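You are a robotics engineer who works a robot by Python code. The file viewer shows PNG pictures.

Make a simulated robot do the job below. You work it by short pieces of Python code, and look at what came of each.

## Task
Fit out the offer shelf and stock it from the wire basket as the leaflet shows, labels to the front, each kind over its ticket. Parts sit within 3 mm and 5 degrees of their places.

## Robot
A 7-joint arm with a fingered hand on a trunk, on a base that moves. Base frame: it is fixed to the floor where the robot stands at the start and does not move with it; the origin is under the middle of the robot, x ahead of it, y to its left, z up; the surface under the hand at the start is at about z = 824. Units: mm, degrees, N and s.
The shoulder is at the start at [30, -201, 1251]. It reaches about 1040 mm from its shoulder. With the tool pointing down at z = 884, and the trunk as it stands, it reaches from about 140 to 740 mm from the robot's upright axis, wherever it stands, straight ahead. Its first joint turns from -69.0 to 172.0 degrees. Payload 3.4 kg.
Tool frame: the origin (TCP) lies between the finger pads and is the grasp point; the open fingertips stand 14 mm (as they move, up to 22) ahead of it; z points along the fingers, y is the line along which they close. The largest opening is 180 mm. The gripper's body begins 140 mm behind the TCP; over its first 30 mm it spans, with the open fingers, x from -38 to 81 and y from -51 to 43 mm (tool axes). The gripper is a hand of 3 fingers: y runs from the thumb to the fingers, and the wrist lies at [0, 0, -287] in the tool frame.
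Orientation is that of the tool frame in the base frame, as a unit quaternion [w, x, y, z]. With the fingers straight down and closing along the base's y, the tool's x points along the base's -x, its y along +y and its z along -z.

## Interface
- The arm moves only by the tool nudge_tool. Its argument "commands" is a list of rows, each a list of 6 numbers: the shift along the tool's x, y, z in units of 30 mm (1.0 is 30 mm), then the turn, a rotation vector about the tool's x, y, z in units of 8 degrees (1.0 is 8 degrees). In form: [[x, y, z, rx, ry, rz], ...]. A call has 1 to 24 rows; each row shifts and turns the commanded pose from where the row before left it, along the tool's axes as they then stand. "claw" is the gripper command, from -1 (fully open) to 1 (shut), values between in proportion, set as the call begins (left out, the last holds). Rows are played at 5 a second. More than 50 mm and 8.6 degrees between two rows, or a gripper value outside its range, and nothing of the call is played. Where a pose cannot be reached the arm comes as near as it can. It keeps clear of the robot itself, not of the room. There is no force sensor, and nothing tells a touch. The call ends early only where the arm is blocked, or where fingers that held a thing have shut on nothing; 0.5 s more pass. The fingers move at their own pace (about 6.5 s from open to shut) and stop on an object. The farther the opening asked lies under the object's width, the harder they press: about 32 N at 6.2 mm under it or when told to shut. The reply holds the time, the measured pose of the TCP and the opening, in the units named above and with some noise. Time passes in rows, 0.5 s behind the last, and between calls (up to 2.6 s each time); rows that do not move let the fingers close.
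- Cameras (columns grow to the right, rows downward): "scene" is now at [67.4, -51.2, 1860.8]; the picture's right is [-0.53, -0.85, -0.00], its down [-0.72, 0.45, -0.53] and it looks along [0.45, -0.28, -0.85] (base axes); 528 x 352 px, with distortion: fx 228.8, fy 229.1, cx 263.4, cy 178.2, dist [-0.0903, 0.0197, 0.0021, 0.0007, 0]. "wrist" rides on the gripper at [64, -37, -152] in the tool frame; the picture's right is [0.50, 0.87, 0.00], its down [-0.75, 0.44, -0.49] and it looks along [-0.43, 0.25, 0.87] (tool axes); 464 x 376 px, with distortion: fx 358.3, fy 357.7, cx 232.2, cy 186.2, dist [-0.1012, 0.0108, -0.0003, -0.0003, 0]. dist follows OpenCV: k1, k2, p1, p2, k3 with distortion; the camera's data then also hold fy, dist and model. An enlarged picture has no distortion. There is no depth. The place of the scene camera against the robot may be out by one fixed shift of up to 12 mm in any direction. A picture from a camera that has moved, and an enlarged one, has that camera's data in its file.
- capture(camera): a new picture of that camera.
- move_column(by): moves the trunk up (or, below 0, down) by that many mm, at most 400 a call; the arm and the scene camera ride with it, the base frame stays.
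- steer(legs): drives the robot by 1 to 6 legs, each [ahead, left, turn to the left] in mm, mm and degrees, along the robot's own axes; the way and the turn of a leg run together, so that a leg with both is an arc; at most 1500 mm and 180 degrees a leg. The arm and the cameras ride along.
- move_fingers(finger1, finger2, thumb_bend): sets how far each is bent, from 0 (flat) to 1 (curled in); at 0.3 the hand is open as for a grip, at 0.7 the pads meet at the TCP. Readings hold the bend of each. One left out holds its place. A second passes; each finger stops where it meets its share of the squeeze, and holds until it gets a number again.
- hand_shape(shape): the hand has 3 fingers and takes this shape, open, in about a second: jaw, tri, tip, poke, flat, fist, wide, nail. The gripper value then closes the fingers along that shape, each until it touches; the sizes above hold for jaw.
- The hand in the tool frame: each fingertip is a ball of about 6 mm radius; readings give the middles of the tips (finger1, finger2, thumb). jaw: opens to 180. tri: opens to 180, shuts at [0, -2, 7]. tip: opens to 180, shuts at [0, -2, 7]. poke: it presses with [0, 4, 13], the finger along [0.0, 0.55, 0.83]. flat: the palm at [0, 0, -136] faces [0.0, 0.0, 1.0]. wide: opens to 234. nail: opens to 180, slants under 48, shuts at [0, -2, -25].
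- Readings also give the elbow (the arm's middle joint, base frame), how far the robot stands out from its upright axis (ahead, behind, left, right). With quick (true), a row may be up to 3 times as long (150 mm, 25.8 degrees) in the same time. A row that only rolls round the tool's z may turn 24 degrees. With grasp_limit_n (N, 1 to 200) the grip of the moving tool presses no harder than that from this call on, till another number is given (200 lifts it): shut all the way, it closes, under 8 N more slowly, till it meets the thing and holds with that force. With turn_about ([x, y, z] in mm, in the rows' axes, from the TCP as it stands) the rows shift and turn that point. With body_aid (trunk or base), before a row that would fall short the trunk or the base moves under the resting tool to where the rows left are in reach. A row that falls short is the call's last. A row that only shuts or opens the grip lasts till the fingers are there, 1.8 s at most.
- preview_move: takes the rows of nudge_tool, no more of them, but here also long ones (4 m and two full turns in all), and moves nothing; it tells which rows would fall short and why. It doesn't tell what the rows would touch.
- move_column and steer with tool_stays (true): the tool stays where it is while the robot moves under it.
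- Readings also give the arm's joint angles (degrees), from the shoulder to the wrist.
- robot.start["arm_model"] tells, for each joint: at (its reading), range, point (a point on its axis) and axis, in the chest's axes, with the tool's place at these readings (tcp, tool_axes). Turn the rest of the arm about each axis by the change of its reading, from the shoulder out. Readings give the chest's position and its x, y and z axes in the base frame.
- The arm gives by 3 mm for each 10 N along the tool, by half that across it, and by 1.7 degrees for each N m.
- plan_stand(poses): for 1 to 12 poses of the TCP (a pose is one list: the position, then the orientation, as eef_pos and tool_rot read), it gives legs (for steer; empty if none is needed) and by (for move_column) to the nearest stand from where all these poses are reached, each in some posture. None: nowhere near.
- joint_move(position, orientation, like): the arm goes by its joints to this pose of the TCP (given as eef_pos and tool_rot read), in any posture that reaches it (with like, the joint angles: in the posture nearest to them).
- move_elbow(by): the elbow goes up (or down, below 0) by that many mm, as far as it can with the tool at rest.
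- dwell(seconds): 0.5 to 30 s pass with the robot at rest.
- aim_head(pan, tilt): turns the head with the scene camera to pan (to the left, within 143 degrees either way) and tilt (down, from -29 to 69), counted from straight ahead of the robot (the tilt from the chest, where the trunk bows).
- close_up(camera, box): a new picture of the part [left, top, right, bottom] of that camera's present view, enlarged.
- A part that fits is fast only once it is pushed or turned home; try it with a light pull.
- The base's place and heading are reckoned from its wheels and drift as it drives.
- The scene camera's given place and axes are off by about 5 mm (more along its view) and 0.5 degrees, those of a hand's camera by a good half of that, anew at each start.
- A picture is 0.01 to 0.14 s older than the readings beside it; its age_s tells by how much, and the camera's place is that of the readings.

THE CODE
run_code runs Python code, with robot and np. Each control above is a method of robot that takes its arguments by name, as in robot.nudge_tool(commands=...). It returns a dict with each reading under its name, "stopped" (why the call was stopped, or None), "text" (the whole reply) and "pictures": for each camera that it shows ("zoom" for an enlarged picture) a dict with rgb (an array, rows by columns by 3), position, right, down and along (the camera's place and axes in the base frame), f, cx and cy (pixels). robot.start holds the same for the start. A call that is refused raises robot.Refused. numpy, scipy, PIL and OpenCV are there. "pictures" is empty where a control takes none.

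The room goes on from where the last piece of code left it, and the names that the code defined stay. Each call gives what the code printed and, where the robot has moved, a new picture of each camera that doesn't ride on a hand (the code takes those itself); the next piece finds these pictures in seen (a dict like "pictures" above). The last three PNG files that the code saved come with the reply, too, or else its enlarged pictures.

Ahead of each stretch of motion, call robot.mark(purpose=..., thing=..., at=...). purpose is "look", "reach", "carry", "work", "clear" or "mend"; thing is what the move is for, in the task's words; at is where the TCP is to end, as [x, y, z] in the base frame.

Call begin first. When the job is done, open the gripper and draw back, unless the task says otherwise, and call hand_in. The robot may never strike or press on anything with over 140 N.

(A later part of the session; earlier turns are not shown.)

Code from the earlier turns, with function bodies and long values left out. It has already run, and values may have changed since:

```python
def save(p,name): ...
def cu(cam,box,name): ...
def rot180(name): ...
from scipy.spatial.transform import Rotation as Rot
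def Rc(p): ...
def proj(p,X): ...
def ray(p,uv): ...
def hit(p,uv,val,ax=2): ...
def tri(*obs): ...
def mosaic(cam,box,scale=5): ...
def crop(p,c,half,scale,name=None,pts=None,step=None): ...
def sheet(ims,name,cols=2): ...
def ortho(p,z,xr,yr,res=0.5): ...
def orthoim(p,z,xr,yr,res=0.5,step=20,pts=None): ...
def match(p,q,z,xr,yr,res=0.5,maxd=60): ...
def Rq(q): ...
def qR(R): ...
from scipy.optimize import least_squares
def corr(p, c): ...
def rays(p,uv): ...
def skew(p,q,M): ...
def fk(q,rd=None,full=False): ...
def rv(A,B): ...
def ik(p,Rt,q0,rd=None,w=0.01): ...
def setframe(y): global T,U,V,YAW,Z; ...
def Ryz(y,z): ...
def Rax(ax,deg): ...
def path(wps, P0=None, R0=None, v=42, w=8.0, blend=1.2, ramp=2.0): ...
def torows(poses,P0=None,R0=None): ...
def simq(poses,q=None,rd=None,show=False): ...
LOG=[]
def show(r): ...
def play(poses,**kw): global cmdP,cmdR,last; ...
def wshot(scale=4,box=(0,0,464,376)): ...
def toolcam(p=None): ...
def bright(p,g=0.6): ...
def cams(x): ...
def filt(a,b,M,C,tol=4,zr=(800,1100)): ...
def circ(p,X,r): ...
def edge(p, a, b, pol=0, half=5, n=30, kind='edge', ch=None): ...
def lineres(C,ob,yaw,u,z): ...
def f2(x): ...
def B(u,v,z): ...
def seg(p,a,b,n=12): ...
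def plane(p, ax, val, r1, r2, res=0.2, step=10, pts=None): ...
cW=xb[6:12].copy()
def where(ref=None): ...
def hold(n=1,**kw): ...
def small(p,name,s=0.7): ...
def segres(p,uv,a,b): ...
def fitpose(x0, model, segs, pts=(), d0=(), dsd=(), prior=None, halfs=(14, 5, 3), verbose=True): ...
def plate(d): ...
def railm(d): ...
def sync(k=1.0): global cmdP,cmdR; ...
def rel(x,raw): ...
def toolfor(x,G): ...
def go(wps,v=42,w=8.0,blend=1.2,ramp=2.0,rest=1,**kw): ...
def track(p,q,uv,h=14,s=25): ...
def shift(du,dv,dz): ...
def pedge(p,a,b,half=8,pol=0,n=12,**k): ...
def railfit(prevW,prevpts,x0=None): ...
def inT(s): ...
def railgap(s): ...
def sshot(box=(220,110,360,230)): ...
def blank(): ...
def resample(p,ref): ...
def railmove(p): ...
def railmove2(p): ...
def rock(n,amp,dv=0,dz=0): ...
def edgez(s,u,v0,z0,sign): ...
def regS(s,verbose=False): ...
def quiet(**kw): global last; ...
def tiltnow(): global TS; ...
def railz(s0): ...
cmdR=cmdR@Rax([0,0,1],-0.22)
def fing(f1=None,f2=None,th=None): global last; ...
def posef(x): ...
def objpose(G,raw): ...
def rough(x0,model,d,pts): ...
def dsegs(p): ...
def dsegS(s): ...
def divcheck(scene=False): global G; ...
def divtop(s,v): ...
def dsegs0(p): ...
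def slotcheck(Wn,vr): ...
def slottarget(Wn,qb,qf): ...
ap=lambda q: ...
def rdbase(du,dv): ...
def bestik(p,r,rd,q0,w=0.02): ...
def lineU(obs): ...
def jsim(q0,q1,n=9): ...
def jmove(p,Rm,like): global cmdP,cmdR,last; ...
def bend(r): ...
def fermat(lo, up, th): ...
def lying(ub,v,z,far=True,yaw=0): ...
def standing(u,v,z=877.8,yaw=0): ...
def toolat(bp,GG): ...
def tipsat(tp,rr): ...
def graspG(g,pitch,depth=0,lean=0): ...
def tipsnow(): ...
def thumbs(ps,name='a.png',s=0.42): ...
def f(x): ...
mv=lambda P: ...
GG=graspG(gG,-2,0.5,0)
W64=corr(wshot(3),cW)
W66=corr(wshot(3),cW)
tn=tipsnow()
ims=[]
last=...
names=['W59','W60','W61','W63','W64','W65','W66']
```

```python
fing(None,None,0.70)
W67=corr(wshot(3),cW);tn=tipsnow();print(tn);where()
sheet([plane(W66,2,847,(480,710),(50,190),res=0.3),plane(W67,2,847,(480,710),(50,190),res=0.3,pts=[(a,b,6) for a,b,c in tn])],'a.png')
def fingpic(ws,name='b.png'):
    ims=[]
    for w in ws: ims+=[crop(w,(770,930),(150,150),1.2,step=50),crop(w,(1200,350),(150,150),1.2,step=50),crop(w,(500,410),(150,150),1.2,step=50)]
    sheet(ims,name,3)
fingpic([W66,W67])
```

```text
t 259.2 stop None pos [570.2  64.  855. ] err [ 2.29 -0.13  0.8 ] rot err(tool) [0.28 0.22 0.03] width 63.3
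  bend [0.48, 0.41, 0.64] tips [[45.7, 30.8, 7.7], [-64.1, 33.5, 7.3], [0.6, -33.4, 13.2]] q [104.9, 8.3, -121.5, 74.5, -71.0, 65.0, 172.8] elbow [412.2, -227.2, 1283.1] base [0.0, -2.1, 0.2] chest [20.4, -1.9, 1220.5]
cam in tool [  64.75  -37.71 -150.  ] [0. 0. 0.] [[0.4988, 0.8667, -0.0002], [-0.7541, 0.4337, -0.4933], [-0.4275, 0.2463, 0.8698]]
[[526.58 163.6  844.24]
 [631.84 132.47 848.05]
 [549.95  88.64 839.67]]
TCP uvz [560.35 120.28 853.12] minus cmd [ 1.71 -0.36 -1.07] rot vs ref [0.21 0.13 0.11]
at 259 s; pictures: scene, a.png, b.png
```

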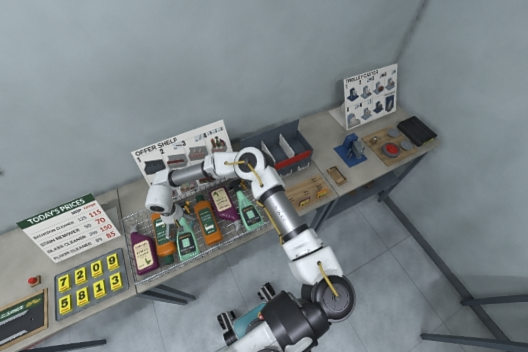

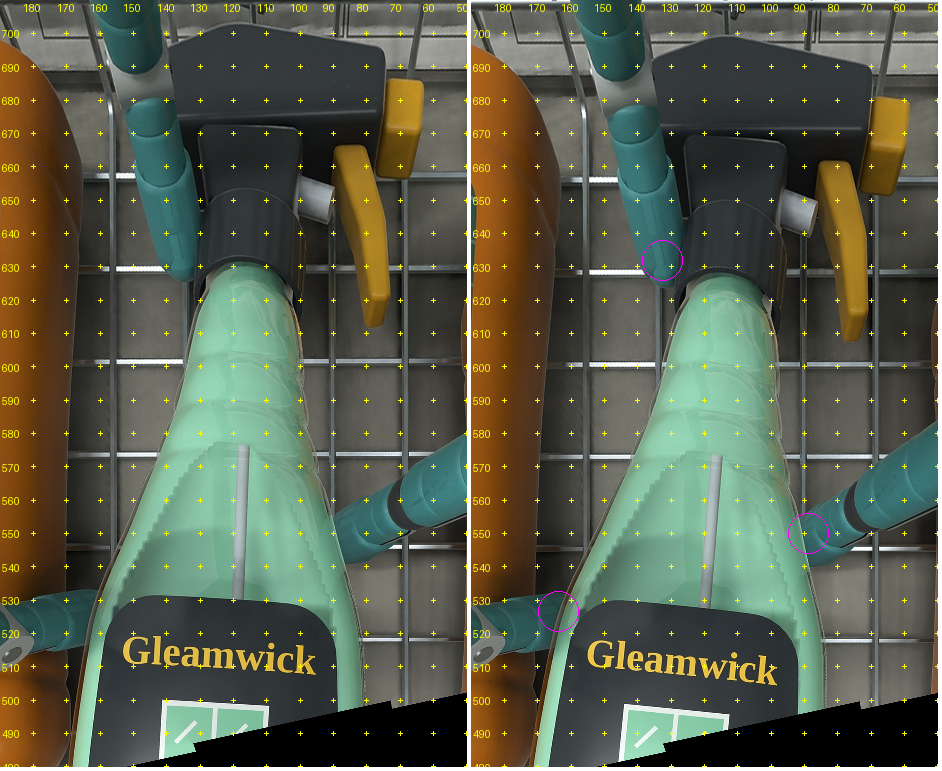

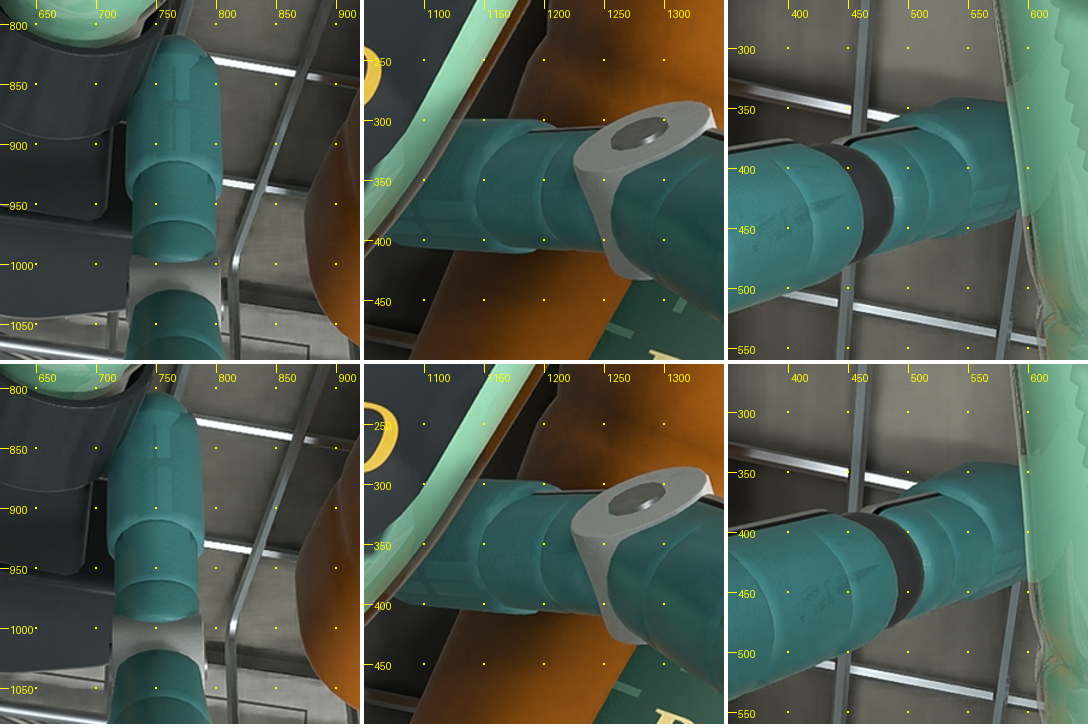

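```python
robot.mark(purpose='carry',thing='glass cleaner',at=[float(x) for x in toolat(standing(740,-431),GG)[0]])
go([(shift(0,0,15),None)],v=6,rest=1)
W68=corr(wshot(3),cW);tn2=tipsnow();print(tn2);where()
dz=(W68['position']-W67['position'])[2];print(dz)
sheet([plane(W67,2,847,(480,710),(50,190),res=0.3,pts=[(a,b,6) for a,b,c in tn]),plane(W68,2,847+dz,(480,710),(50,190),res=0.3,pts=[(a,b,6) for a,b,c in tn2])],'a.png')
fingpic([W67,W68])
```

```text
t 260.6 stop None pos [567.2  62.5 869.3] err [-0.71 -1.63  0.1 ] rot err(tool) [ 0.05 -0.32  0.14] width 63.6
  bend [0.48, 0.41, 0.64] tips [[47.0, 28.4, 7.2], [-65.4, 31.5, 6.7], [0.0, -34.6, 13.1]] q [106.5, 8.9, -121.1, 76.1, -71.1, 65.4, 173.6] elbow [412.8, -232.2, 1295.0] base [0.0, -2.1, 0.2] chest [20.8, -1.8, 1220.4]
cam in tool [  64.25  -35.05 -150.16] [0. 0. 0.] [[0.5011, 0.8654, -0.0007], [-0.7529, 0.4356, -0.4934], [-0.4267, 0.2478, 0.8697]]
[[523.08 162.55 858.89]
 [630.91 131.07 863.94]
 [548.74  88.18 854.14]]
TCP uvz [558.79 121.13 867.64] minus cmd [ 0.15  0.49 -1.56] rot vs ref [-0.04 -0.4   0.07]
13.717141397774867
at 261 s; pictures: scene, a.png, b.png
```

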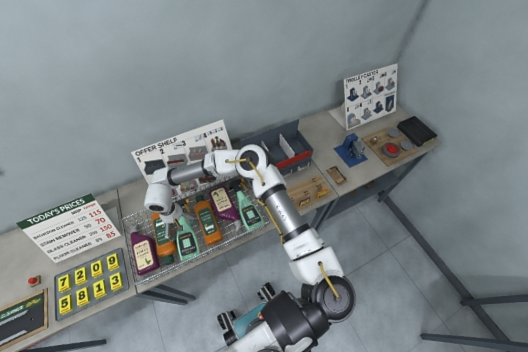

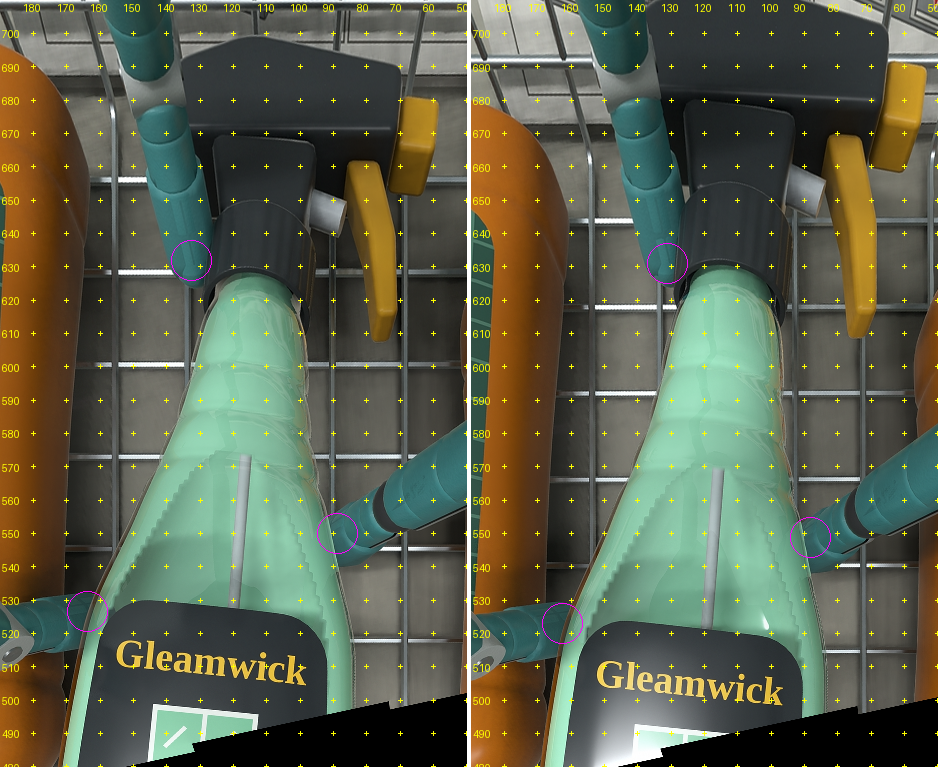

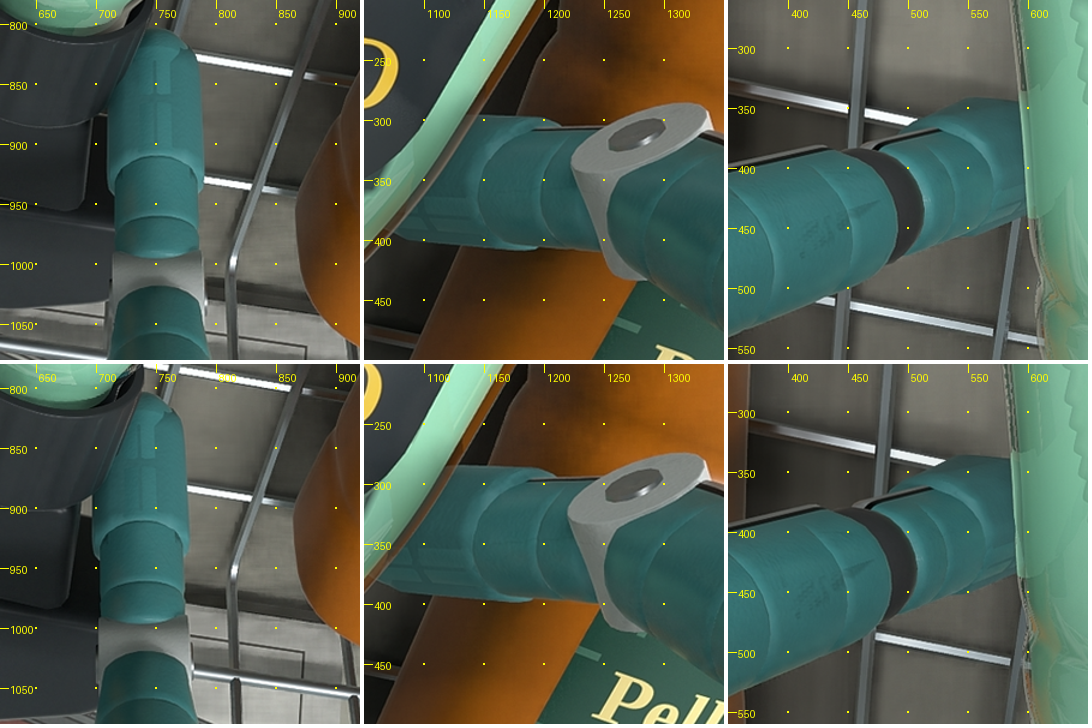

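```python
def motion(Wa,Wb,pts,zr=847,s=60,h=16):
    uva=proj(Wa,np.array([B(u,v,zr) for u,v,z in pts]));X=np.array([hit(Wa,a,p[2]) for a,p in zip(uva,pts)])
    uvb=np.array([track(Wa,Wb,a,h,s) for a in uva]);c0=X.mean(0)
    g=lambda x,P:(P-c0)@Rot.from_rotvec(np.radians(T@x[3:])).as_matrix().T+c0+T@x[:3]
    o=least_squares(lambda x:(proj(Wb,g(x,X))-uvb).ravel(),np.zeros(6),loss='soft_l1');print((uvb-uva).round(1).tolist());print(o.x,o.fun.round(1))
    return lambda P:g(o.x,B(*P))@T-np.array(P)
m=motion(W67,W68,[(510.5,150,866),(512,130,870),(515,113,869),(508,101,866),(669,126,857),(667,95,857),(662,86,853),(608,73,852),(680,57,853),(650,112,863),(671,70,858)])
for P in [(430,135,823),(527,122,847),(630,112,847)]: print(P,m(P))
S=sshot((110,160,290,290)); small(S,'a.png',0.9)
```

```text
[[-14.5, -39.9], [-14.9, -41.9], [-13.6, -42.4], [-12.3, -41.9], [-13.2, 28.1], [-17.9, 24.1], [-19.2, 21.0], [22.2, -40.7], [-59.1, -56.2], [-15.0, 15.0], [-24.1, 20.0]]
[-4.99 -1.51 18.24  2.64 -6.07  0.01] [  0.4   1.5  -0.2  -2.3  -0.1  -1.1   0.5   1.1   0.4   1.2  -1.   -1.8  -0.1  -0.  -37.   37.   33.6  79.6  -0.7  -1.5   0.5  -1.4]
(430, 135, 823) [-0.2   0.54  2.4 ]
(527, 122, 847) [-3.24 -0.76 11.9 ]
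(630, 112, 847) [-3.8  -0.98 22.34]
at 261 s; pictures: a.png
```

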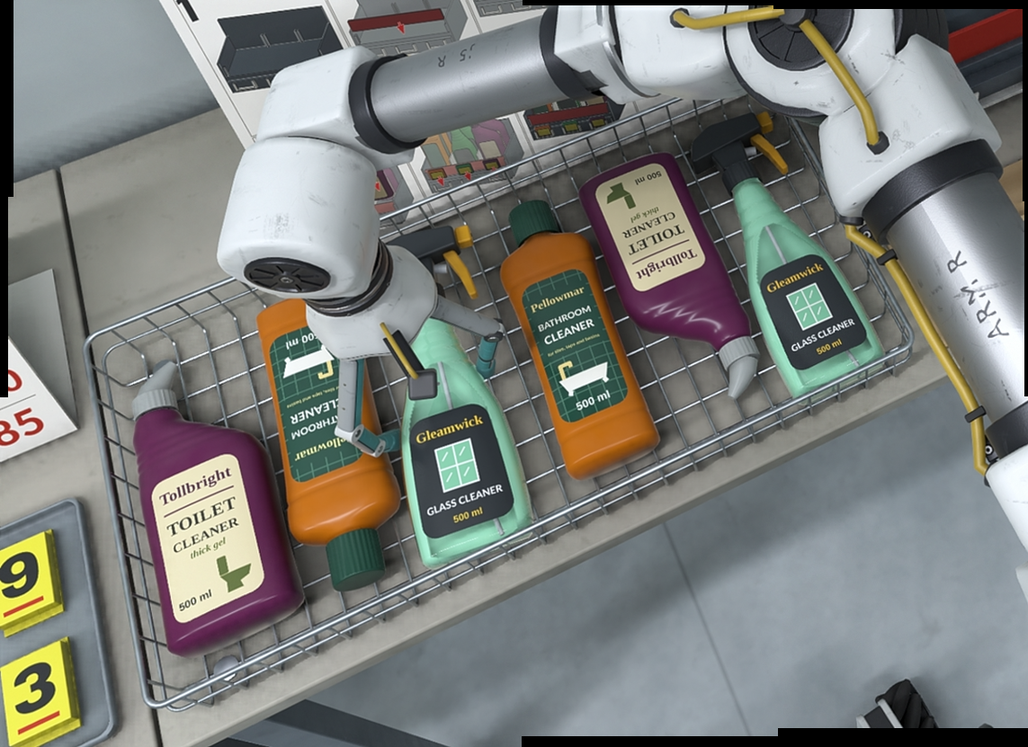

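```python
for p,Rm,r in LOG:
    e=(np.array(r['eef_pos'])-p)@T
    print(r['time_s'],(p@T).round(1),'err',e.round(1),'rot',rv(Rm,Rq(r['tool_rot'])).round(1),r['width'],r['bend'],r['fingertips'],r['stopped'])
print(robot.start['text'])
```

```text
.64] [[18.0, 10.9, 6.9], [-17.9, 9.9, 6.8], [-0.3, -20.7, 7.1]] None
129.1 [ 630.6 -431.   909. ] err [2.  1.2 3.1] rot [-0.1 -0.1 -0.2] 27.4 [0.63, 0.64, 0.64] [[18.0, 10.9, 6.9], [-17.9, 9.9, 6.8], [-0.3, -20.7, 7.1]] None
131.0 [ 630.6 -431.   909. ] err [0.9 0.3 1.4] rot [-0.1 -0.1 -0.2] 3.2 [0.71, 0.7, 0.72] [[2.4, 5.3, 5.8], [-3.9, 4.7, 6.2], [0.3, -4.6, 6.6]] None
133.0 [ 630.6 -431.   928. ] err [  0.    0.4 -13.8] rot [-0.6 -0.2 -0.3] 2.3 [0.71, 0.71, 0.69] [[3.4, 3.9, 5.9], [-4.1, 3.9, 6.2], [0.3, -7.9, 7.3]] None
135.4 [ 630.6 -431.   892. ] err [ 2.3  1.4 18.6] rot [ 0.4 -0.1 -0.1] 5.2 [0.7, 0.71, 0.74] [[3.2, 6.4, 6.4], [-1.9, 5.6, 4.5], [0.1, -4.4, 4.4]] None
140.5 [ 630.6 -431.   909. ] err [ 1.1 -0.5  3.3] rot [ 0.   0.  -0.2] 5.0 [0.7, 0.71, 0.69] [[2.6, 5.2, 5.6], [-3.5, 4.7, 5.2], [0.2, -4.6, 4.7]] None
145.5 [ 630.6 -431.   909. ] err [ 1.2 -0.2  3.3] rot [-0.2  0.  -0.2] 4.9 [0.7, 0.71, 0.69] [[2.6, 5.2, 5.6], [-3.5, 4.7, 5.2], [0.2, -4.6, 4.7]] None
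147.1 [ 630.6 -431.   909. ] err [0.3 1.2 2.9] rot [ 0.   0.  -0.2] 15.4 [0.67, 0.67, 0.66] [[11.5, 7.8, 6.7], [-11.0, 8.5, 6.9], [-0.6, -13.9, 6.9]] None
148.6 [ 630.6 -431.   909. ] err [0.7 1.3 1.4] rot [-0.2  0.  -0.2] 3.6 [0.7, 0.7, 0.69] [[2.8, 4.9, 6.9], [-4.0, 5.3, 5.7], [0.7, -6.8, 6.7]] None
150.0 [ 630.6 -431.   909. ] err [0.7 1.1 3.1] rot [ 0.   0.  -0.2] 17.5 [0.66, 0.67, 0.66] [[12.9, 7.6, 6.2], [-12.0, 7.0, 7.5], [0.0, -14.8, 7.3]] None
152.1 [ 630.6 -431.   909. ] err [0.6 0.3 2.4] rot [-0.2 -0.1 -0.2] 4.8 [0.71, 0.7, 0.69] [[2.6, 3.9, 6.3], [-4.4, 4.1, 5.5], [-0.1, -6.1, 6.6]] None
166.2 [ 630.6 -431.   909. ] err [-0.8  1.9  3.4] rot [ 0.   0.  -0.2] 27.5 [0.64, 0.64, 0.64] [[17.7, 10.7, 6.7], [-18.0, 9.6, 6.5], [0.4, -20.5, 8.2]] None
168.4 [ 630.8 -318.   930. ] err [0.9 1.1 3.3] rot [-0.1 -0.1 -0.2] 28.5 [0.64, 0.64, 0.64] [[17.7, 10.7, 6.7], [-18.0, 9.6, 6.5], [-0.1, -20.7, 8.2]] None
171.1 [ 630.8 -318.   930. ] err [1.1 0.6 2.8] rot [-0.1 -0.1 -0.2] 3.6 [0.71, 0.7, 0.72] [[2.3, 4.0, 6.8], [-4.4, 5.2, 5.2], [0.3, -4.7, 5.9]] None
172.9 [ 630.8 -319.   911. ] err [-0.3  1.6  4. ] rot [ 0.   0.  -0.2] 4.1 [0.71, 0.7, 0.72] [[2.3, 4.0, 6.8], [-4.4, 5.2, 5.2], [0.3, -4.7, 5.9]] None
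173.6 [ 630.8 -319.   907. ] err [-0.2  1.8  7.6] rot [ 0.2 -0.  -0.2] 4.2 [0.71, 0.7, 0.72] [[2.3, 4.0, 6.8], [-4.3, 6.4, 4.0], [0.3, -4.7, 5.9]] None
174.8 [ 630.8 -319.   917.3] err [1.  1.1 3. ] rot [ 0.   0.  -0.2] 4.1 [0.71, 0.7, 0.72] [[2.3, 4.0, 6.8], [-4.1, 6.6, 4.8], [0.3, -4.7, 5.9]] None
176.5 [ 631.1 -319.3  899.8] err [ 0.7  1.9 15.1] rot [ 0.3 -0.  -0.3] 5.0 [0.7, 0.7, 0.73] [[1.8, 5.8, 7.9], [-4.7, 5.7, 4.2], [0.5, -3.6, 4.4]] None
177.7 [ 631.1 -319.3  915. ] err [-0.4  2.4  2.8] rot [ 0.   0.  -0.4] 4.8 [0.71, 0.7, 0.73] [[1.8, 5.8, 7.9], [-4.1, 6.0, 4.5], [0.5, -3.6, 4.4]] None
178.6 [ 631.1 -319.3  911. ] err [0.8 1.1 5. ] rot [ 0.   0.  -0.3] 4.8 [0.71, 0.7, 0.73] [[1.8, 5.8, 7.9], [-3.4, 6.7, 4.4], [0.5, -3.6, 4.4]] None
180.8 [ 631.1 -319.3  911. ] err [1.  1.9 1.3] rot [ 0.   0.  -0.3] 29.8 [0.64, 0.64, 0.63] [[17.3, 9.6, 7.4], [-18.3, 10.5, 7.0], [-0.3, -20.6, 7.0]] None
183.6 [ 474.8 -348.2  879. ] err [-0.8 -0.5  0.7] rot [-0.2  0.  -0.1] 29.9 [0.64, 0.64, 0.63] [[17.3, 9.6, 7.4], [-18.3, 10.5, 7.0], [-0.3, -21.1, 6.7]] None
190.1 [ 694. -376.  990.] err [ 0.9  0.1 -0.6] rot [ 0.   0.1 -0. ] 5.0 [0.66, 0.66, 0.7] [[14.5, 6.3, 6.8], [-15.6, 4.1, 6.7], [0.3, -8.6, 6.1]] None
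191.2 [ 705.2 -377.1  984.7] err [-0.3 -0.5  1.7] rot [0.  0.1 0.3] 5.0 [0.66, 0.66, 0.7] [[14.5, 6.3, 6.8], [-15.6, 4.1, 6.7], [0.3, -8.6, 6.1]] None
192.9 [ 705.3 -376.6  966.7] err [ 1.1 -0.3  0.8] rot [0.  0.2 0. ] 5.1 [0.66, 0.66, 0.7] [[14.5, 6.3, 6.8], [-15.6, 4.1, 6.7], [0.3, -8.6, 6.1]] None
195.4 [ 704.6 -376.8  930.2] err [-0.6 -1.2  1.6] rot [0.  0.2 0. ] 5.0 [0.66, 0.66, 0.7] [[14.5, 6.3, 6.8], [-15.2, 6.0, 5.7], [0.2, -6.8, 7.5]] None
196.6 [ 704.6 -376.8  925.2] err [ 0.1 -5.5  1.2] rot [0.1 0.2 0.1] 7.5 [0.63, 0.63, 0.73] [[16.6, 14.0, 6.7], [-16.6, 14.8, 9.0], [0.0, -0.2, 3.6]] None
197.4 [ 704.6 -376.8  925.2] err [ 0.8 -0.8  0.8] rot [-0.1  0.2  0.1] 29.1 [0.64, 0.64, 0.63] [[17.9, 9.6, 8.1], [-18.4, 10.1, 7.2], [0.2, -21.4, 7.2]] None
201.7 [ 473.2 -513.5  876. ] err [-0.3  0.8 -1. ] rot [-0.1 -0.4 -0.1] 28.1 [0.64, 0.64, 0.64] [[17.9, 9.6, 8.1], [-18.4, 10.1, 7.2], [-0.4, -20.2, 8.0]] None
203.5 [ 473.2 -513.5  876. ] err [-0.4  0.8 -1.3] rot [ 0.1 -0.4 -0.1] 4.9 [0.7, 0.7, 0.69] [[3.3, 5.1, 6.1], [-4.1, 4.1, 5.6], [0.0, -5.7, 6.1]] None
208.5 [ 696. -484.  985.] err [ 1.6 -1.5  2.3] rot [-0.  -0.1  0.1] 4.9 [0.7, 0.7, 0.69] [[3.3, 5.1, 6.1], [-3.9, 4.7, 5.8], [0.0, -5.7, 6.1]] None
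209.7 [ 708.  -482.4  978.3] err [-2.2  1.1 -0.8] rot [ 0. -0. -0.] 4.9 [0.7, 0.7, 0.69] [[3.3, 5.1, 6.1], [-3.9, 4.7, 5.8], [0.0, -5.7, 6.1]] None
210.7 [ 711.1 -484.   978.3] err [-3.   2.8  0.2] rot [ 0. -0. -0.] 4.9 [0.7, 0.7, 0.69] [[3.3, 5.1, 6.1], [-3.9, 4.7, 5.8], [0.0, -5.7, 6.1]] None
212.6 [ 711.6 -484.3  960.3] err [-2.5  1.2 -0.6] rot [ 0.1 -0.  -0. ] 4.9 [0.7, 0.7, 0.69] [[3.3, 5.1, 6.1], [-3.9, 4.7, 5.8], [0.0, -5.7, 6.1]] None
214.5 [ 712.4 -484.3  921.8] err [-3.8  1.5  2.9] rot [ 0.   0.1 -0. ] 5.3 [0.7, 0.7, 0.69] [[3.3, 5.1, 6.1], [-3.6, 4.9, 5.6], [-0.4, -5.7, 4.8]] None
215.9 [ 712.4 -484.3  921.8] err [-3.5  1.1  1. ] rot [-0.1  0.2 -0. ] 29.7 [0.64, 0.64, 0.63] [[17.7, 11.1, 6.6], [-18.1, 9.7, 7.0], [0.4, -21.2, 7.1]] None
219.0 [ 520. -440. 1080.] err [ 2.4 -2.4 -0.3] rot [ 0.2 -0.   0.2] 29.5 [0.64, 0.64, 0.63] [[17.7, 11.1, 6.6], [-18.1, 9.7, 7.0], [0.4, -21.2, 7.1]] None
226.3 [ 585.7 -165.6  894.4] err [-0.4 -2.3 -1.5] rot [ 0.1  0.3 -0.1] 71.4 [0.54, 0.54, 0.54] [[35.7, 21.5, 7.6], [-35.8, 21.3, 7.2], [-0.2, -42.4, 7.3]] None
229.0 [ 586.2 -163.6  855.4] err [-0.7 -3.   2. ] rot [-0.   0.2 -0.2] 68.3 [0.51, 0.55, 0.52] [[42.5, 23.5, 7.8], [-34.6, 20.3, 6.5], [-0.4, -47.3, 7.3]] None
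232.8 [ 579.2 -164.1  856.4] err [-0.7 -2.3 -0.6] rot [-0.   0.1  0. ] 64.0 [0.52, 0.6, 0.53] [[41.6, 23.7, 6.4], [-24.4, 15.1, 8.1], [0.4, -44.2, 7.4]] None
236.1 [ 579.2 -164.1  986.4] err [ 0.2 -1.1  0.9] rot [ 0.1  0.1 -0.1] 48.6 [0.52, 0.6, 0.61] [[39.9, 23.1, 7.7], [-24.5, 14.3, 6.9], [0.0, -25.3, 5.9]] None
238.6 [560.9 125.5 895.3] err [ 0.5 -0.5  2.5] rot [0.4 0.1 0. ] 48.7 [0.52, 0.6, 0.61] [[39.9, 23.1, 7.7], [-24.5, 14.3, 6.9], [0.0, -25.3, 5.9]] None
241.1 [562.4 125.8 847.8] err [ 1.  -3.2  0.4] rot [0.2 0.1 0. ] 81.7 [0.51, 0.55, 0.45] [[42.6, 25.7, 6.8], [-35.2, 20.6, 8.0], [0.2, -61.7, 7.1]] None
243.7 [562.4 125.8 862.8] err [ 1.1 -1.9  0.6] rot [ 0.3 -0.2  0.2] 62.2 [0.5, 0.54, 0.57] [[43.3, 25.5, 7.7], [-36.9, 18.5, 8.2], [0.7, -38.2, 8.9]] None
245.0 [562.4 125.8 852.3] err [ 2.  -0.5  1.1] rot [0.4 0.6 0. ] 61.2 [0.49, 0.55, 0.59] [[44.9, 28.4, 6.1], [-33.0, 24.9, 6.2], [-0.1, -32.8, 7.7]] None
248.0 [558.6 120.6 853.2] err [ 1.  -0.4  1.5] rot [ 0.3 -0.   0.1] 80.7 [0.51, 0.38, 0.46] [[42.7, 24.6, 7.2], [-68.2, 39.2, 6.5], [-0.3, -60.0, 7.4]] None
252.5 [558.6 120.6 868.2] err [ 1.  -1.4 -0.8] rot [0.1 0.  0.1] 63.1 [0.5, 0.4, 0.57] [[42.9, 28.0, 6.6], [-63.7, 37.7, 8.1], [-0.3, -37.6, 7.3]] None
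253.9 [558.6 120.6 854.2] err [ 1.3 -0.7 -0.3] rot [ 0.2  0.4 -0.2] 62.6 [0.5, 0.4, 0.57] [[42.6, 28.6, 8.0], [-64.4, 39.7, 7.1], [0.2, -35.6, 7.6]] None
260.6 [558.6 120.6 869.2] err [-0.5 -1.7  0.1] rot [ 0.1 -0.3  0.1] 63.6 [0.48, 0.41, 0.64] [[47.0, 28.4, 7.2], [-65.4, 31.5, 6.7], [0.0, -34.6, 13.1]] None
time_s: 0.0
eef_pos: [399.9, -351.8, 1155.0]
tool_rot: [0.0, 0.001, 1.0, 0.001]
width: 179.9
shape: jaw
bend: [0.3, 0.3, 0.3]
fingertips: [[83.0, 48.1, 7.4], [-82.9, 47.9, 6.8], [-0.5, -95.8, 7.1]]
joint angles: [-4.2, 124.4, 11.9, 108.7, -56.3, 83.3, 112.3]
elbow: [83.7, -513.2, 1470.8]
trunk travel left (down, up): [-358.0, 185.0]
robot x, y, heading: [0.0, -2.1, 0.2]
stands out: [493.0, 256.0, 239.0, 607.0]
chest position: [11.0, -5.7, 1250.9]
chest axes: [[0.9994, 0.0002, -0.0338], [0.0, 1.0, 0.0054], [0.0338, -0.0054, 0.9994]]
head pan, tilt: [-32.1, 57.8]
at 261 s; pictures: none, as the robot has not moved
```

```python
Rn=Rax(Z,7.3)@cmdR
p1=B(570,111.5,856.5)
robot.mark(purpose='mend',thing='glass cleaner',at=[float(x) for x in p1])
go([(B(568,113,866),Rn),(p1,Rn)],v=7,w=3,rest=0)
go([(B(570,120.5,854.5),Rn)],v=4,rest=2,claw=-0.11,grasp_limit_n=200)
W69=corr(wshot(3),cW);tn=tipsnow();print(tn);where()
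sheet([plane(W69,2,847,(480,710),(50,190),res=0.3,pts=[(a,b,6) for a,b,c in tn])],'a.png',1)
```

```text
t 262.3 stop None pos [577.4  52.3 859. ] err [-0.9  -1.61  2.5 ] rot err(tool) [0.39 1.01 0.11] width 63.4
  bend [0.48, 0.41, 0.64] tips [[47.9, 30.3, 6.4], [-64.7, 30.2, 7.0], [0.2, -31.3, 12.4]] q [104.2, 9.9, -120.4, 73.2, -70.8, 66.4, 163.0] elbow [414.0, -239.9, 1278.3] base [0.0, -2.1, 0.2] chest [20.7, -1.7, 1220.5]
t 265.1 stop None pos [579.2  61.  853.4] err [ 0.   -1.86 -1.1 ] rot err(tool) [0.15 0.12 0.22] width 106.1
  bend [0.48, 0.44, 0.47] tips [[49.2, 28.2, 7.0], [-57.1, 32.7, 7.8], [-0.4, -56.4, 8.3]] q [104.0, 8.6, -120.6, 72.8, -71.5, 65.6, 164.1] elbow [413.7, -231.6, 1277.0] base [0.0, -2.1, 0.2] chest [20.2, -1.9, 1220.5]
cam in tool [  64.37  -35.56 -152.98] [0. 0. 0.] [[0.5004, 0.8658, -0.0001], [-0.7537, 0.4355, -0.4923], [-0.4263, 0.2464, 0.8704]]
[[527.28 157.05 846.14]
 [632.54 141.79 848.75]
 [560.38  64.73 845.66]]
TCP uvz [570.15 120.21 854.44] minus cmd [ 0.15 -0.29 -0.06] rot vs ref [0.12 0.08 0.2 ]
at 265 s; pictures: scene, a.png
```

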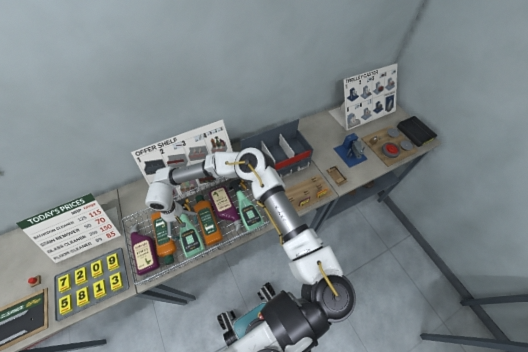

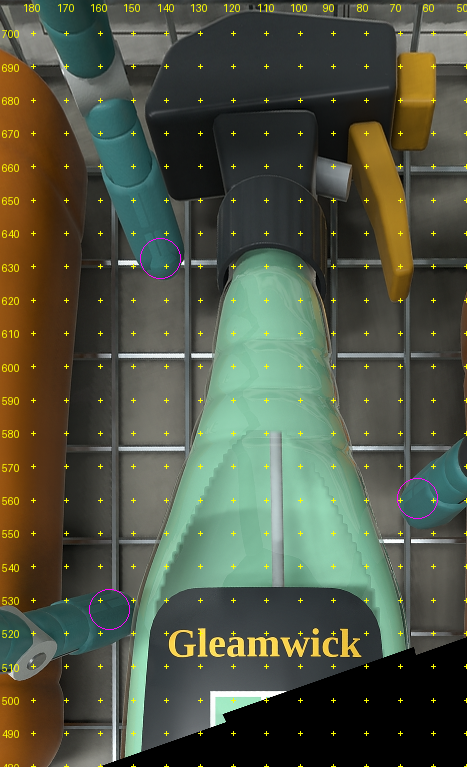

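```python
robot.mark(purpose='reach',thing='glass cleaner',at=[float(x) for x in shift(-5,-2.5,0)])
p=shift(-5,-2.5,0)
play([(p,cmdR)]*4,claw=1)
W70=corr(wshot(3),cW);tn=tipsnow();print(tn);where()
sheet([plane(W69,2,847,(480,710),(50,190),res=0.3),plane(W70,2,847,(480,710),(50,190),res=0.3,pts=[(a,b,6) for a,b,c in tn])],'a.png')
```

```text
t 266.5 stop None pos [574.4  59.4 853.9] err [ 0.43 -1.48 -0.6 ] rot err(tool) [0.13 0.   0.22] width 80.3
  bend [0.52, 0.52, 0.52] tips [[39.3, 25.1, 7.8], [-40.3, 22.8, 6.1], [-0.1, -45.9, 6.5]] q [104.4, 9.2, -120.7, 74.3, -71.9, 65.3, 165.0] elbow [417.8, -233.8, 1276.7] base [0.0, -2.1, 0.2] chest [20.3, -1.7, 1220.5]
cam in tool [  62.75  -36.38 -150.98] [0. 0. 0.] [[0.5009, 0.8655, -0.0], [-0.7535, 0.436, -0.492], [-0.426, 0.2465, 0.8706]]
[[533.29 149.   844.08]
 [611.   132.03 848.43]
 [558.85  71.94 846.06]]
TCP uvz [567.   117.05 852.97] minus cmd [ 2.   -0.95 -1.53] rot vs ref [ 0.11 -0.02  0.17]
at 266 s; pictures: scene, a.png
```

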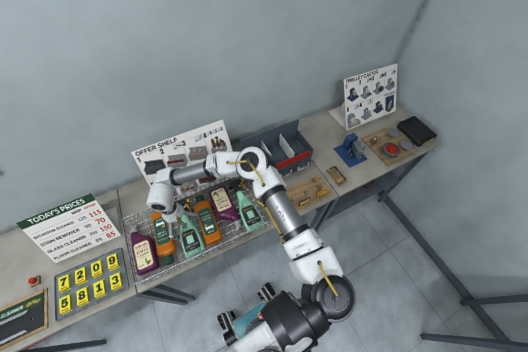

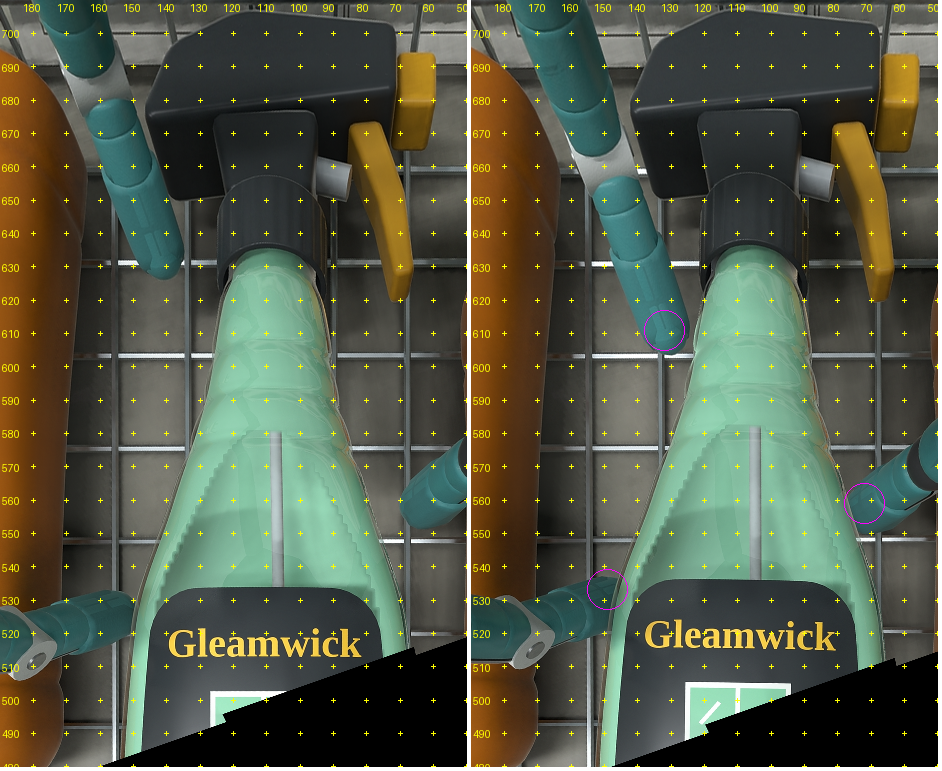

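```python
def now():
    global last
    r=robot.capture(camera='wrist')
    if 'fingertips' in r: last=r;show(r)
    else: print(r['text'])
now()
W71=corr(wshot(3),cW);tn=tipsnow();print(tn);where()
sheet([plane(W70,2,847,(480,710),(50,190),res=0.3),plane(W71,2,847,(480,710),(50,190),res=0.3,pts=[(a,b,6) for a,b,c in tn])],'a.png')
```

```text
taken
cam in tool [  62.75  -36.38 -150.98] [0. 0. 0.] [[0.5009, 0.8655, -0.0], [-0.7535, 0.436, -0.492], [-0.426, 0.2465, 0.8706]]
[[533.29 149.   844.08]
 [611.   132.03 848.43]
 [558.85  71.94 846.06]]
TCP uvz [567.   117.05 852.97] minus cmd [ 2.   -0.95 -1.53] rot vs ref [ 0.11 -0.02  0.17]
at 266 s; pictures: a.png
```

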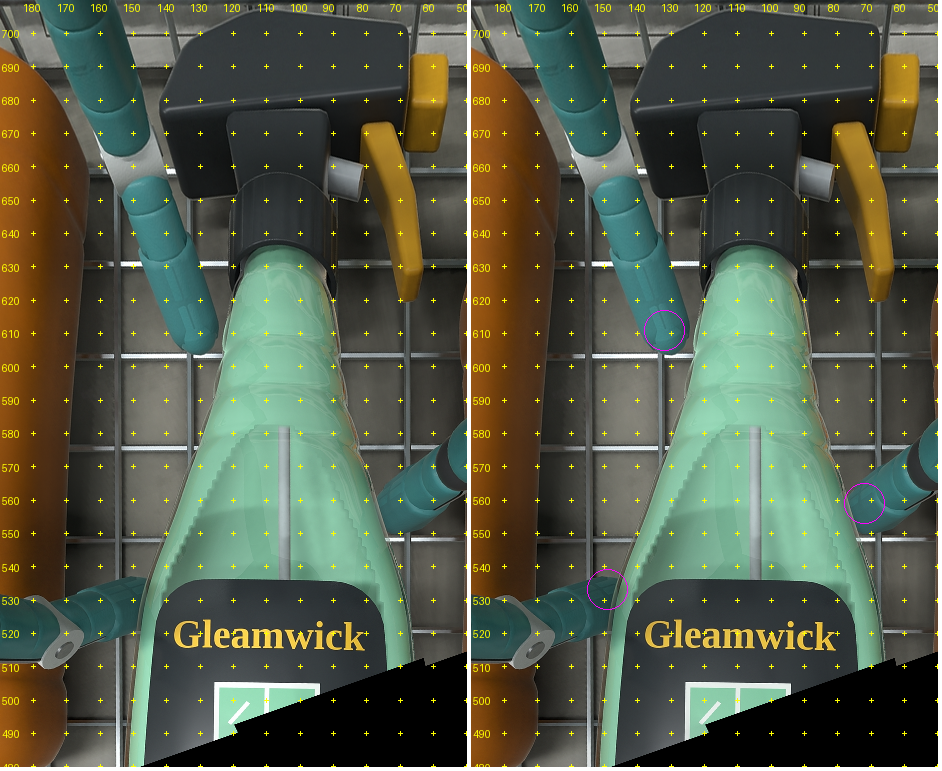

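```python
last=robot.dwell(seconds=1.0);show(last)
W71=corr(wshot(3),cW);tn=tipsnow();print(tn);where()
sheet([plane(W70,2,847,(480,710),(50,190),res=0.3),plane(W71,2,847,(480,710),(50,190),res=0.3,pts=[(a,b,6) for a,b,c in tn])],'a.png')
fingpic([W70,W71])
```

```text
t 267.5 stop None pos [574.5  59.5 854. ] err [ 0.53 -1.38 -0.5 ] rot err(tool) [ 0.11 -0.11  0.22] width 73.2
  bend [0.54, 0.58, 0.52] tips [[35.2, 22.6, 7.2], [-28.4, 16.1, 7.2], [-0.6, -47.7, 8.2]] q [104.4, 9.2, -120.7, 74.3, -71.9, 65.3, 165.0] elbow [417.8, -233.8, 1276.7] base [0.0, -2.1, 0.2] chest [20.3, -1.6, 1220.5]
cam in tool [  62.54  -36.36 -151.12] [0. 0. 0.] [[0.5009, 0.8654, -0.0001], [-0.7542, 0.4365, -0.4905], [-0.4245, 0.2459, 0.8715]]
[[536.87 145.8  844.88]
 [598.14 127.67 846.98]
 [559.11  70.1  844.5 ]]
TCP uvz [567.03 117.07 853.08] minus cmd [ 2.03 -0.93 -1.42] rot vs ref [ 0.14 -0.04  0.16]
at 267 s; pictures: scene, a.png, b.png
```

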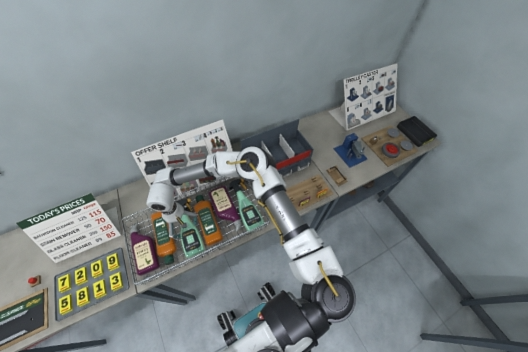

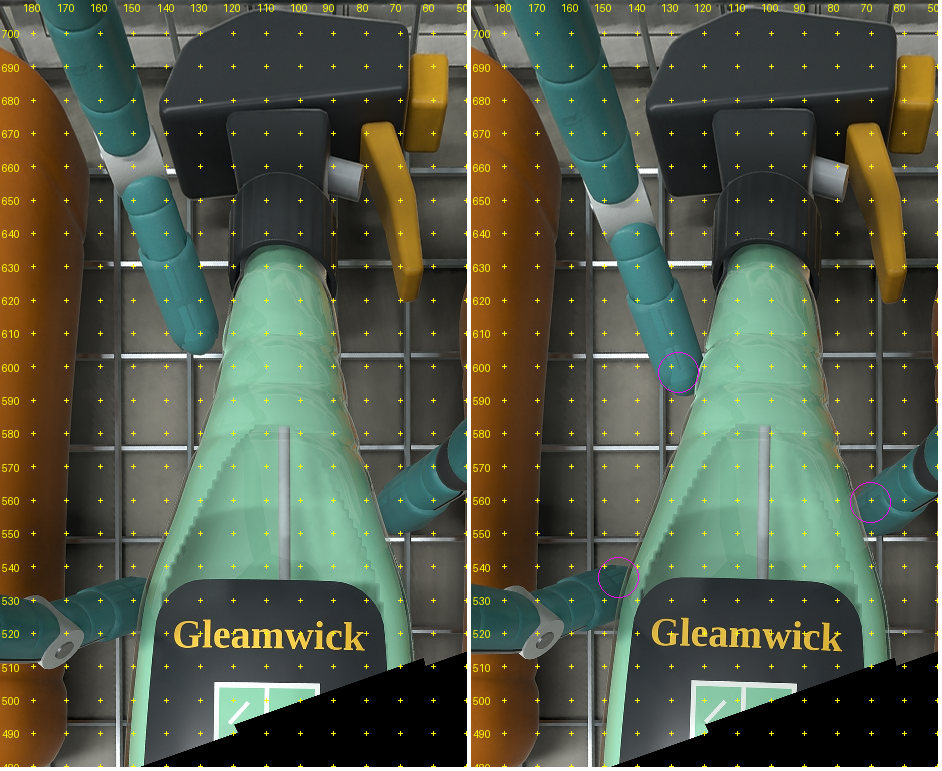

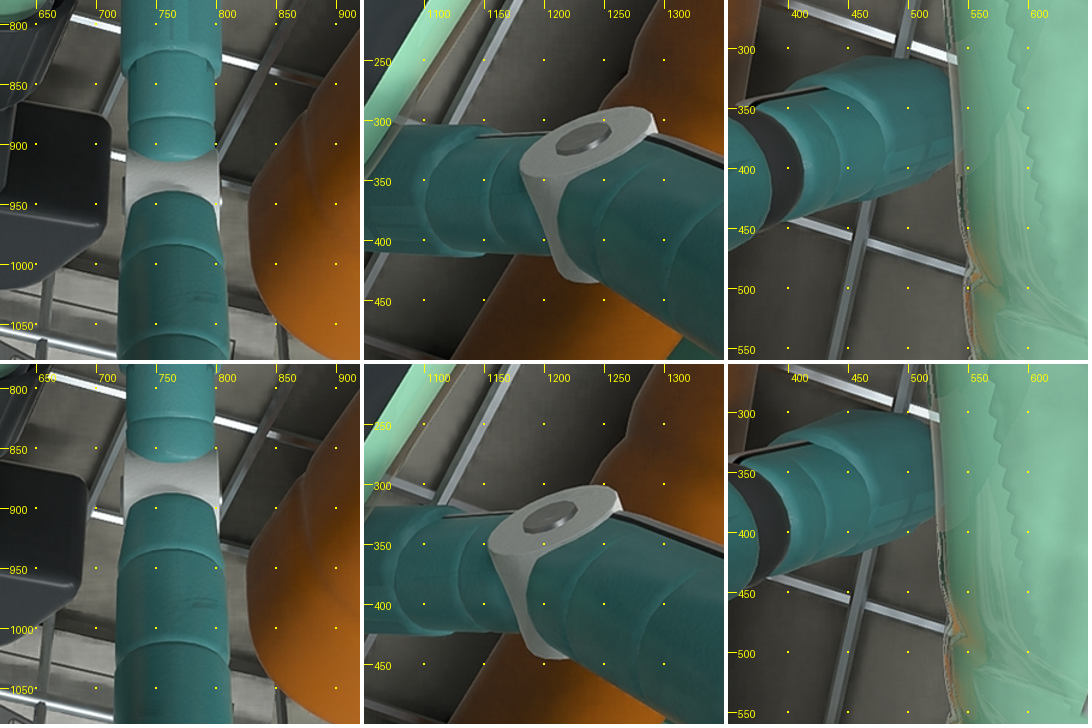

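```python
for k in range(2):
    last=robot.dwell(seconds=0.5);print(last['time_s'],last['width'],last['bend'],last['fingertips'])
W72=corr(wshot(3),cW);tn=tipsnow();print(tn);where()
sheet([plane(W71,2,847,(480,710),(50,190),res=0.3),plane(W72,2,847,(480,710),(50,190),res=0.3,pts=[(a,b,6) for a,b,c in tn])],'a.png')
fingpic([W71,W72])
```

```text
268.0 72.6 [0.55, 0.58, 0.51] [[33.8, 22.5, 8.0], [-27.5, 16.3, 7.2], [0.4, -49.2, 7.1]]
268.5 73.0 [0.56, 0.58, 0.51] [[31.5, 21.5, 8.5], [-27.5, 16.3, 7.2], [0.0, -50.5, 7.8]]
cam in tool [  62.75  -36.38 -150.98] [0. 0. 0.] [[0.5009, 0.8655, 0.0003], [-0.7535, 0.4362, -0.4919], [-0.4259, 0.2463, 0.8707]]
[[540.2  144.06 843.69]
 [597.15 128.06 846.92]
 [557.83  67.48 844.82]]
TCP uvz [566.88 117.1  853.06] minus cmd [ 1.88 -0.9  -1.44] rot vs ref [ 0.13 -0.02  0.17]
at 268 s; pictures: scene, a.png, b.png
```

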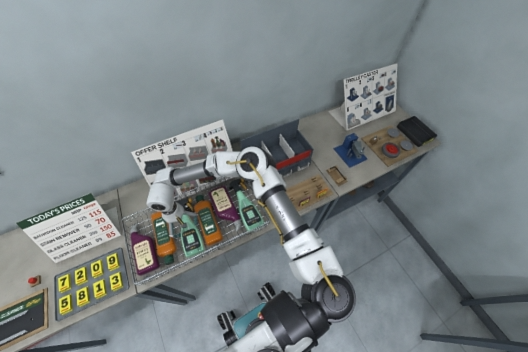

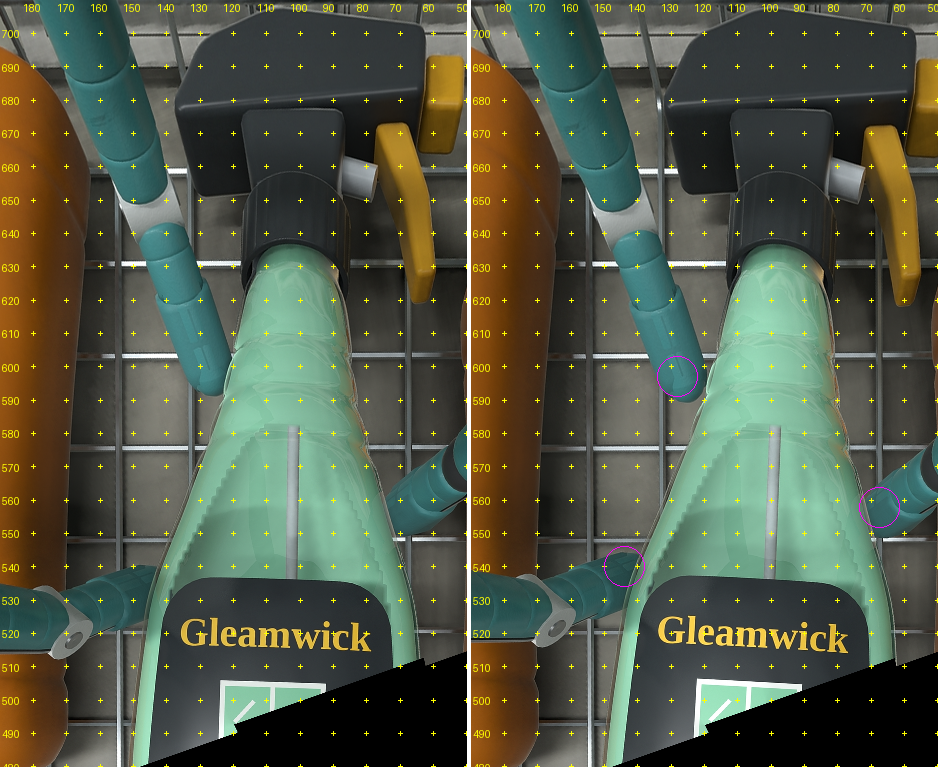

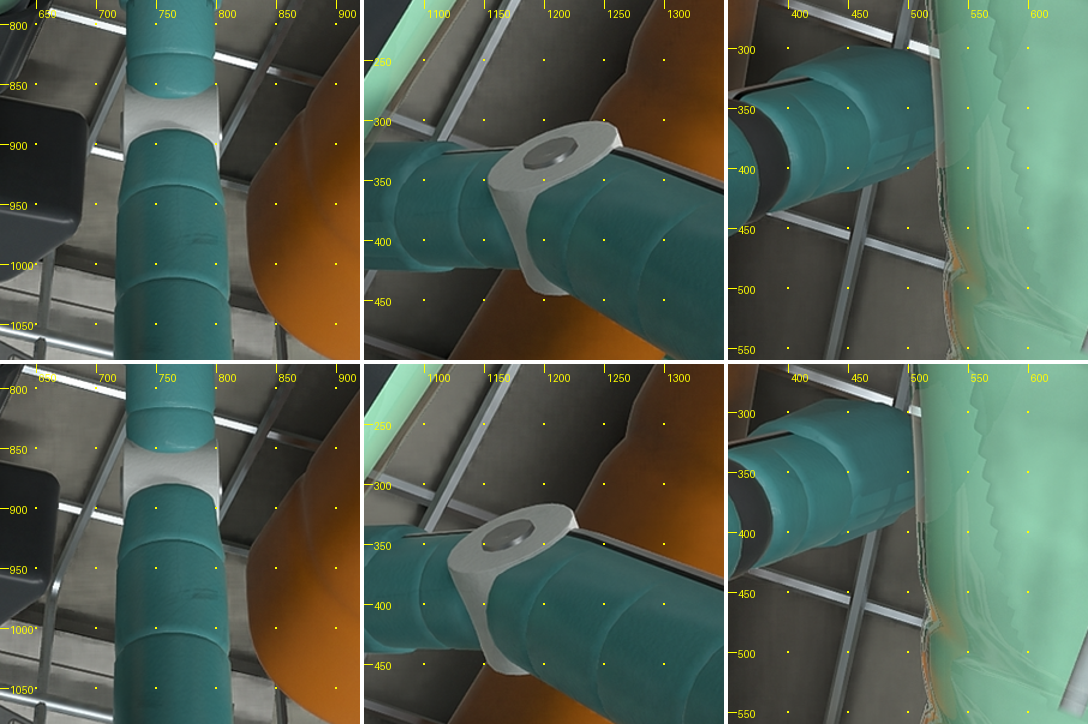

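```python
go([(shift(0,8,0),None)],v=4,rest=0)
prev=None
for k in range(5):
    last=robot.dwell(seconds=0.5);print(last['time_s'],last['width'],last['bend'],last['fingertips'])
    if prev==last['fingertips']: break
    prev=last['fingertips']
W73=corr(wshot(3),cW);tn=tipsnow();print(tn);where()
sheet([plane(W72,2,847,(480,710),(40,180),res=0.3),plane(W73,2,847,(480,710),(40,180),res=0.3,pts=[(a,b,6) for a,b,c in tn])],'a.png')
fingpic([W72,W73])
```

```text
t 269.9 stop None pos [575.   67.5 853.1] err [ 0.23 -1.34 -1.4 ] rot err(tool) [0.14 0.12 0.11] width 70.5
  bend [0.62, 0.58, 0.48] tips [[20.5, 13.0, 7.9], [-27.5, 16.3, 7.2], [-0.2, -57.5, 7.0]] q [104.0, 8.2, -120.5, 73.2, -71.7, 65.5, 165.0] elbow [413.3, -225.4, 1275.5] base [0.0, -2.1, 0.2] chest [20.4, -1.8, 1220.5]
270.4 70.8 [0.65, 0.58, 0.46] [[15.9, 10.7, 9.8], [-27.5, 16.3, 7.2], [-0.3, -58.8, 7.6]]
270.9 69.6 [0.68, 0.58, 0.45] [[8.7, 7.2, 7.7], [-27.5, 16.3, 7.2], [-0.1, -62.0, 7.5]]
271.4 56.1 [0.72, 0.69, 0.48] [[-3.7, 5.3, 5.4], [-10.9, 5.2, 1.7], [-0.4, -56.2, 7.1]]
271.9 49.5 [0.72, 0.68, 0.48] [[-5.2, 5.1, 5.9], [-11.0, 6.4, 2.3], [-0.1, -51.8, 5.7]]
272.4 49.6 [0.72, 0.68, 0.48] [[-5.7, 7.0, 7.1], [-11.1, 5.9, 2.8], [-0.1, -51.8, 5.7]]
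cam in tool [  65.12  -35.79 -151.16] [0. 0. 0.] [[0.4982, 0.8671, 0.0015], [-0.7537, 0.4339, -0.4935], [-0.4285, 0.2448, 0.8698]]
[[572.02 131.   845.17]
 [576.98 128.91 849.64]
 [555.68  74.23 845.78]]
TCP uvz [564.89 125.14 852.01] minus cmd [-0.11 -0.86 -2.49] rot vs ref [ 0.04 -0.01  0.12]
at 272 s; pictures: scene, a.png, b.png
```

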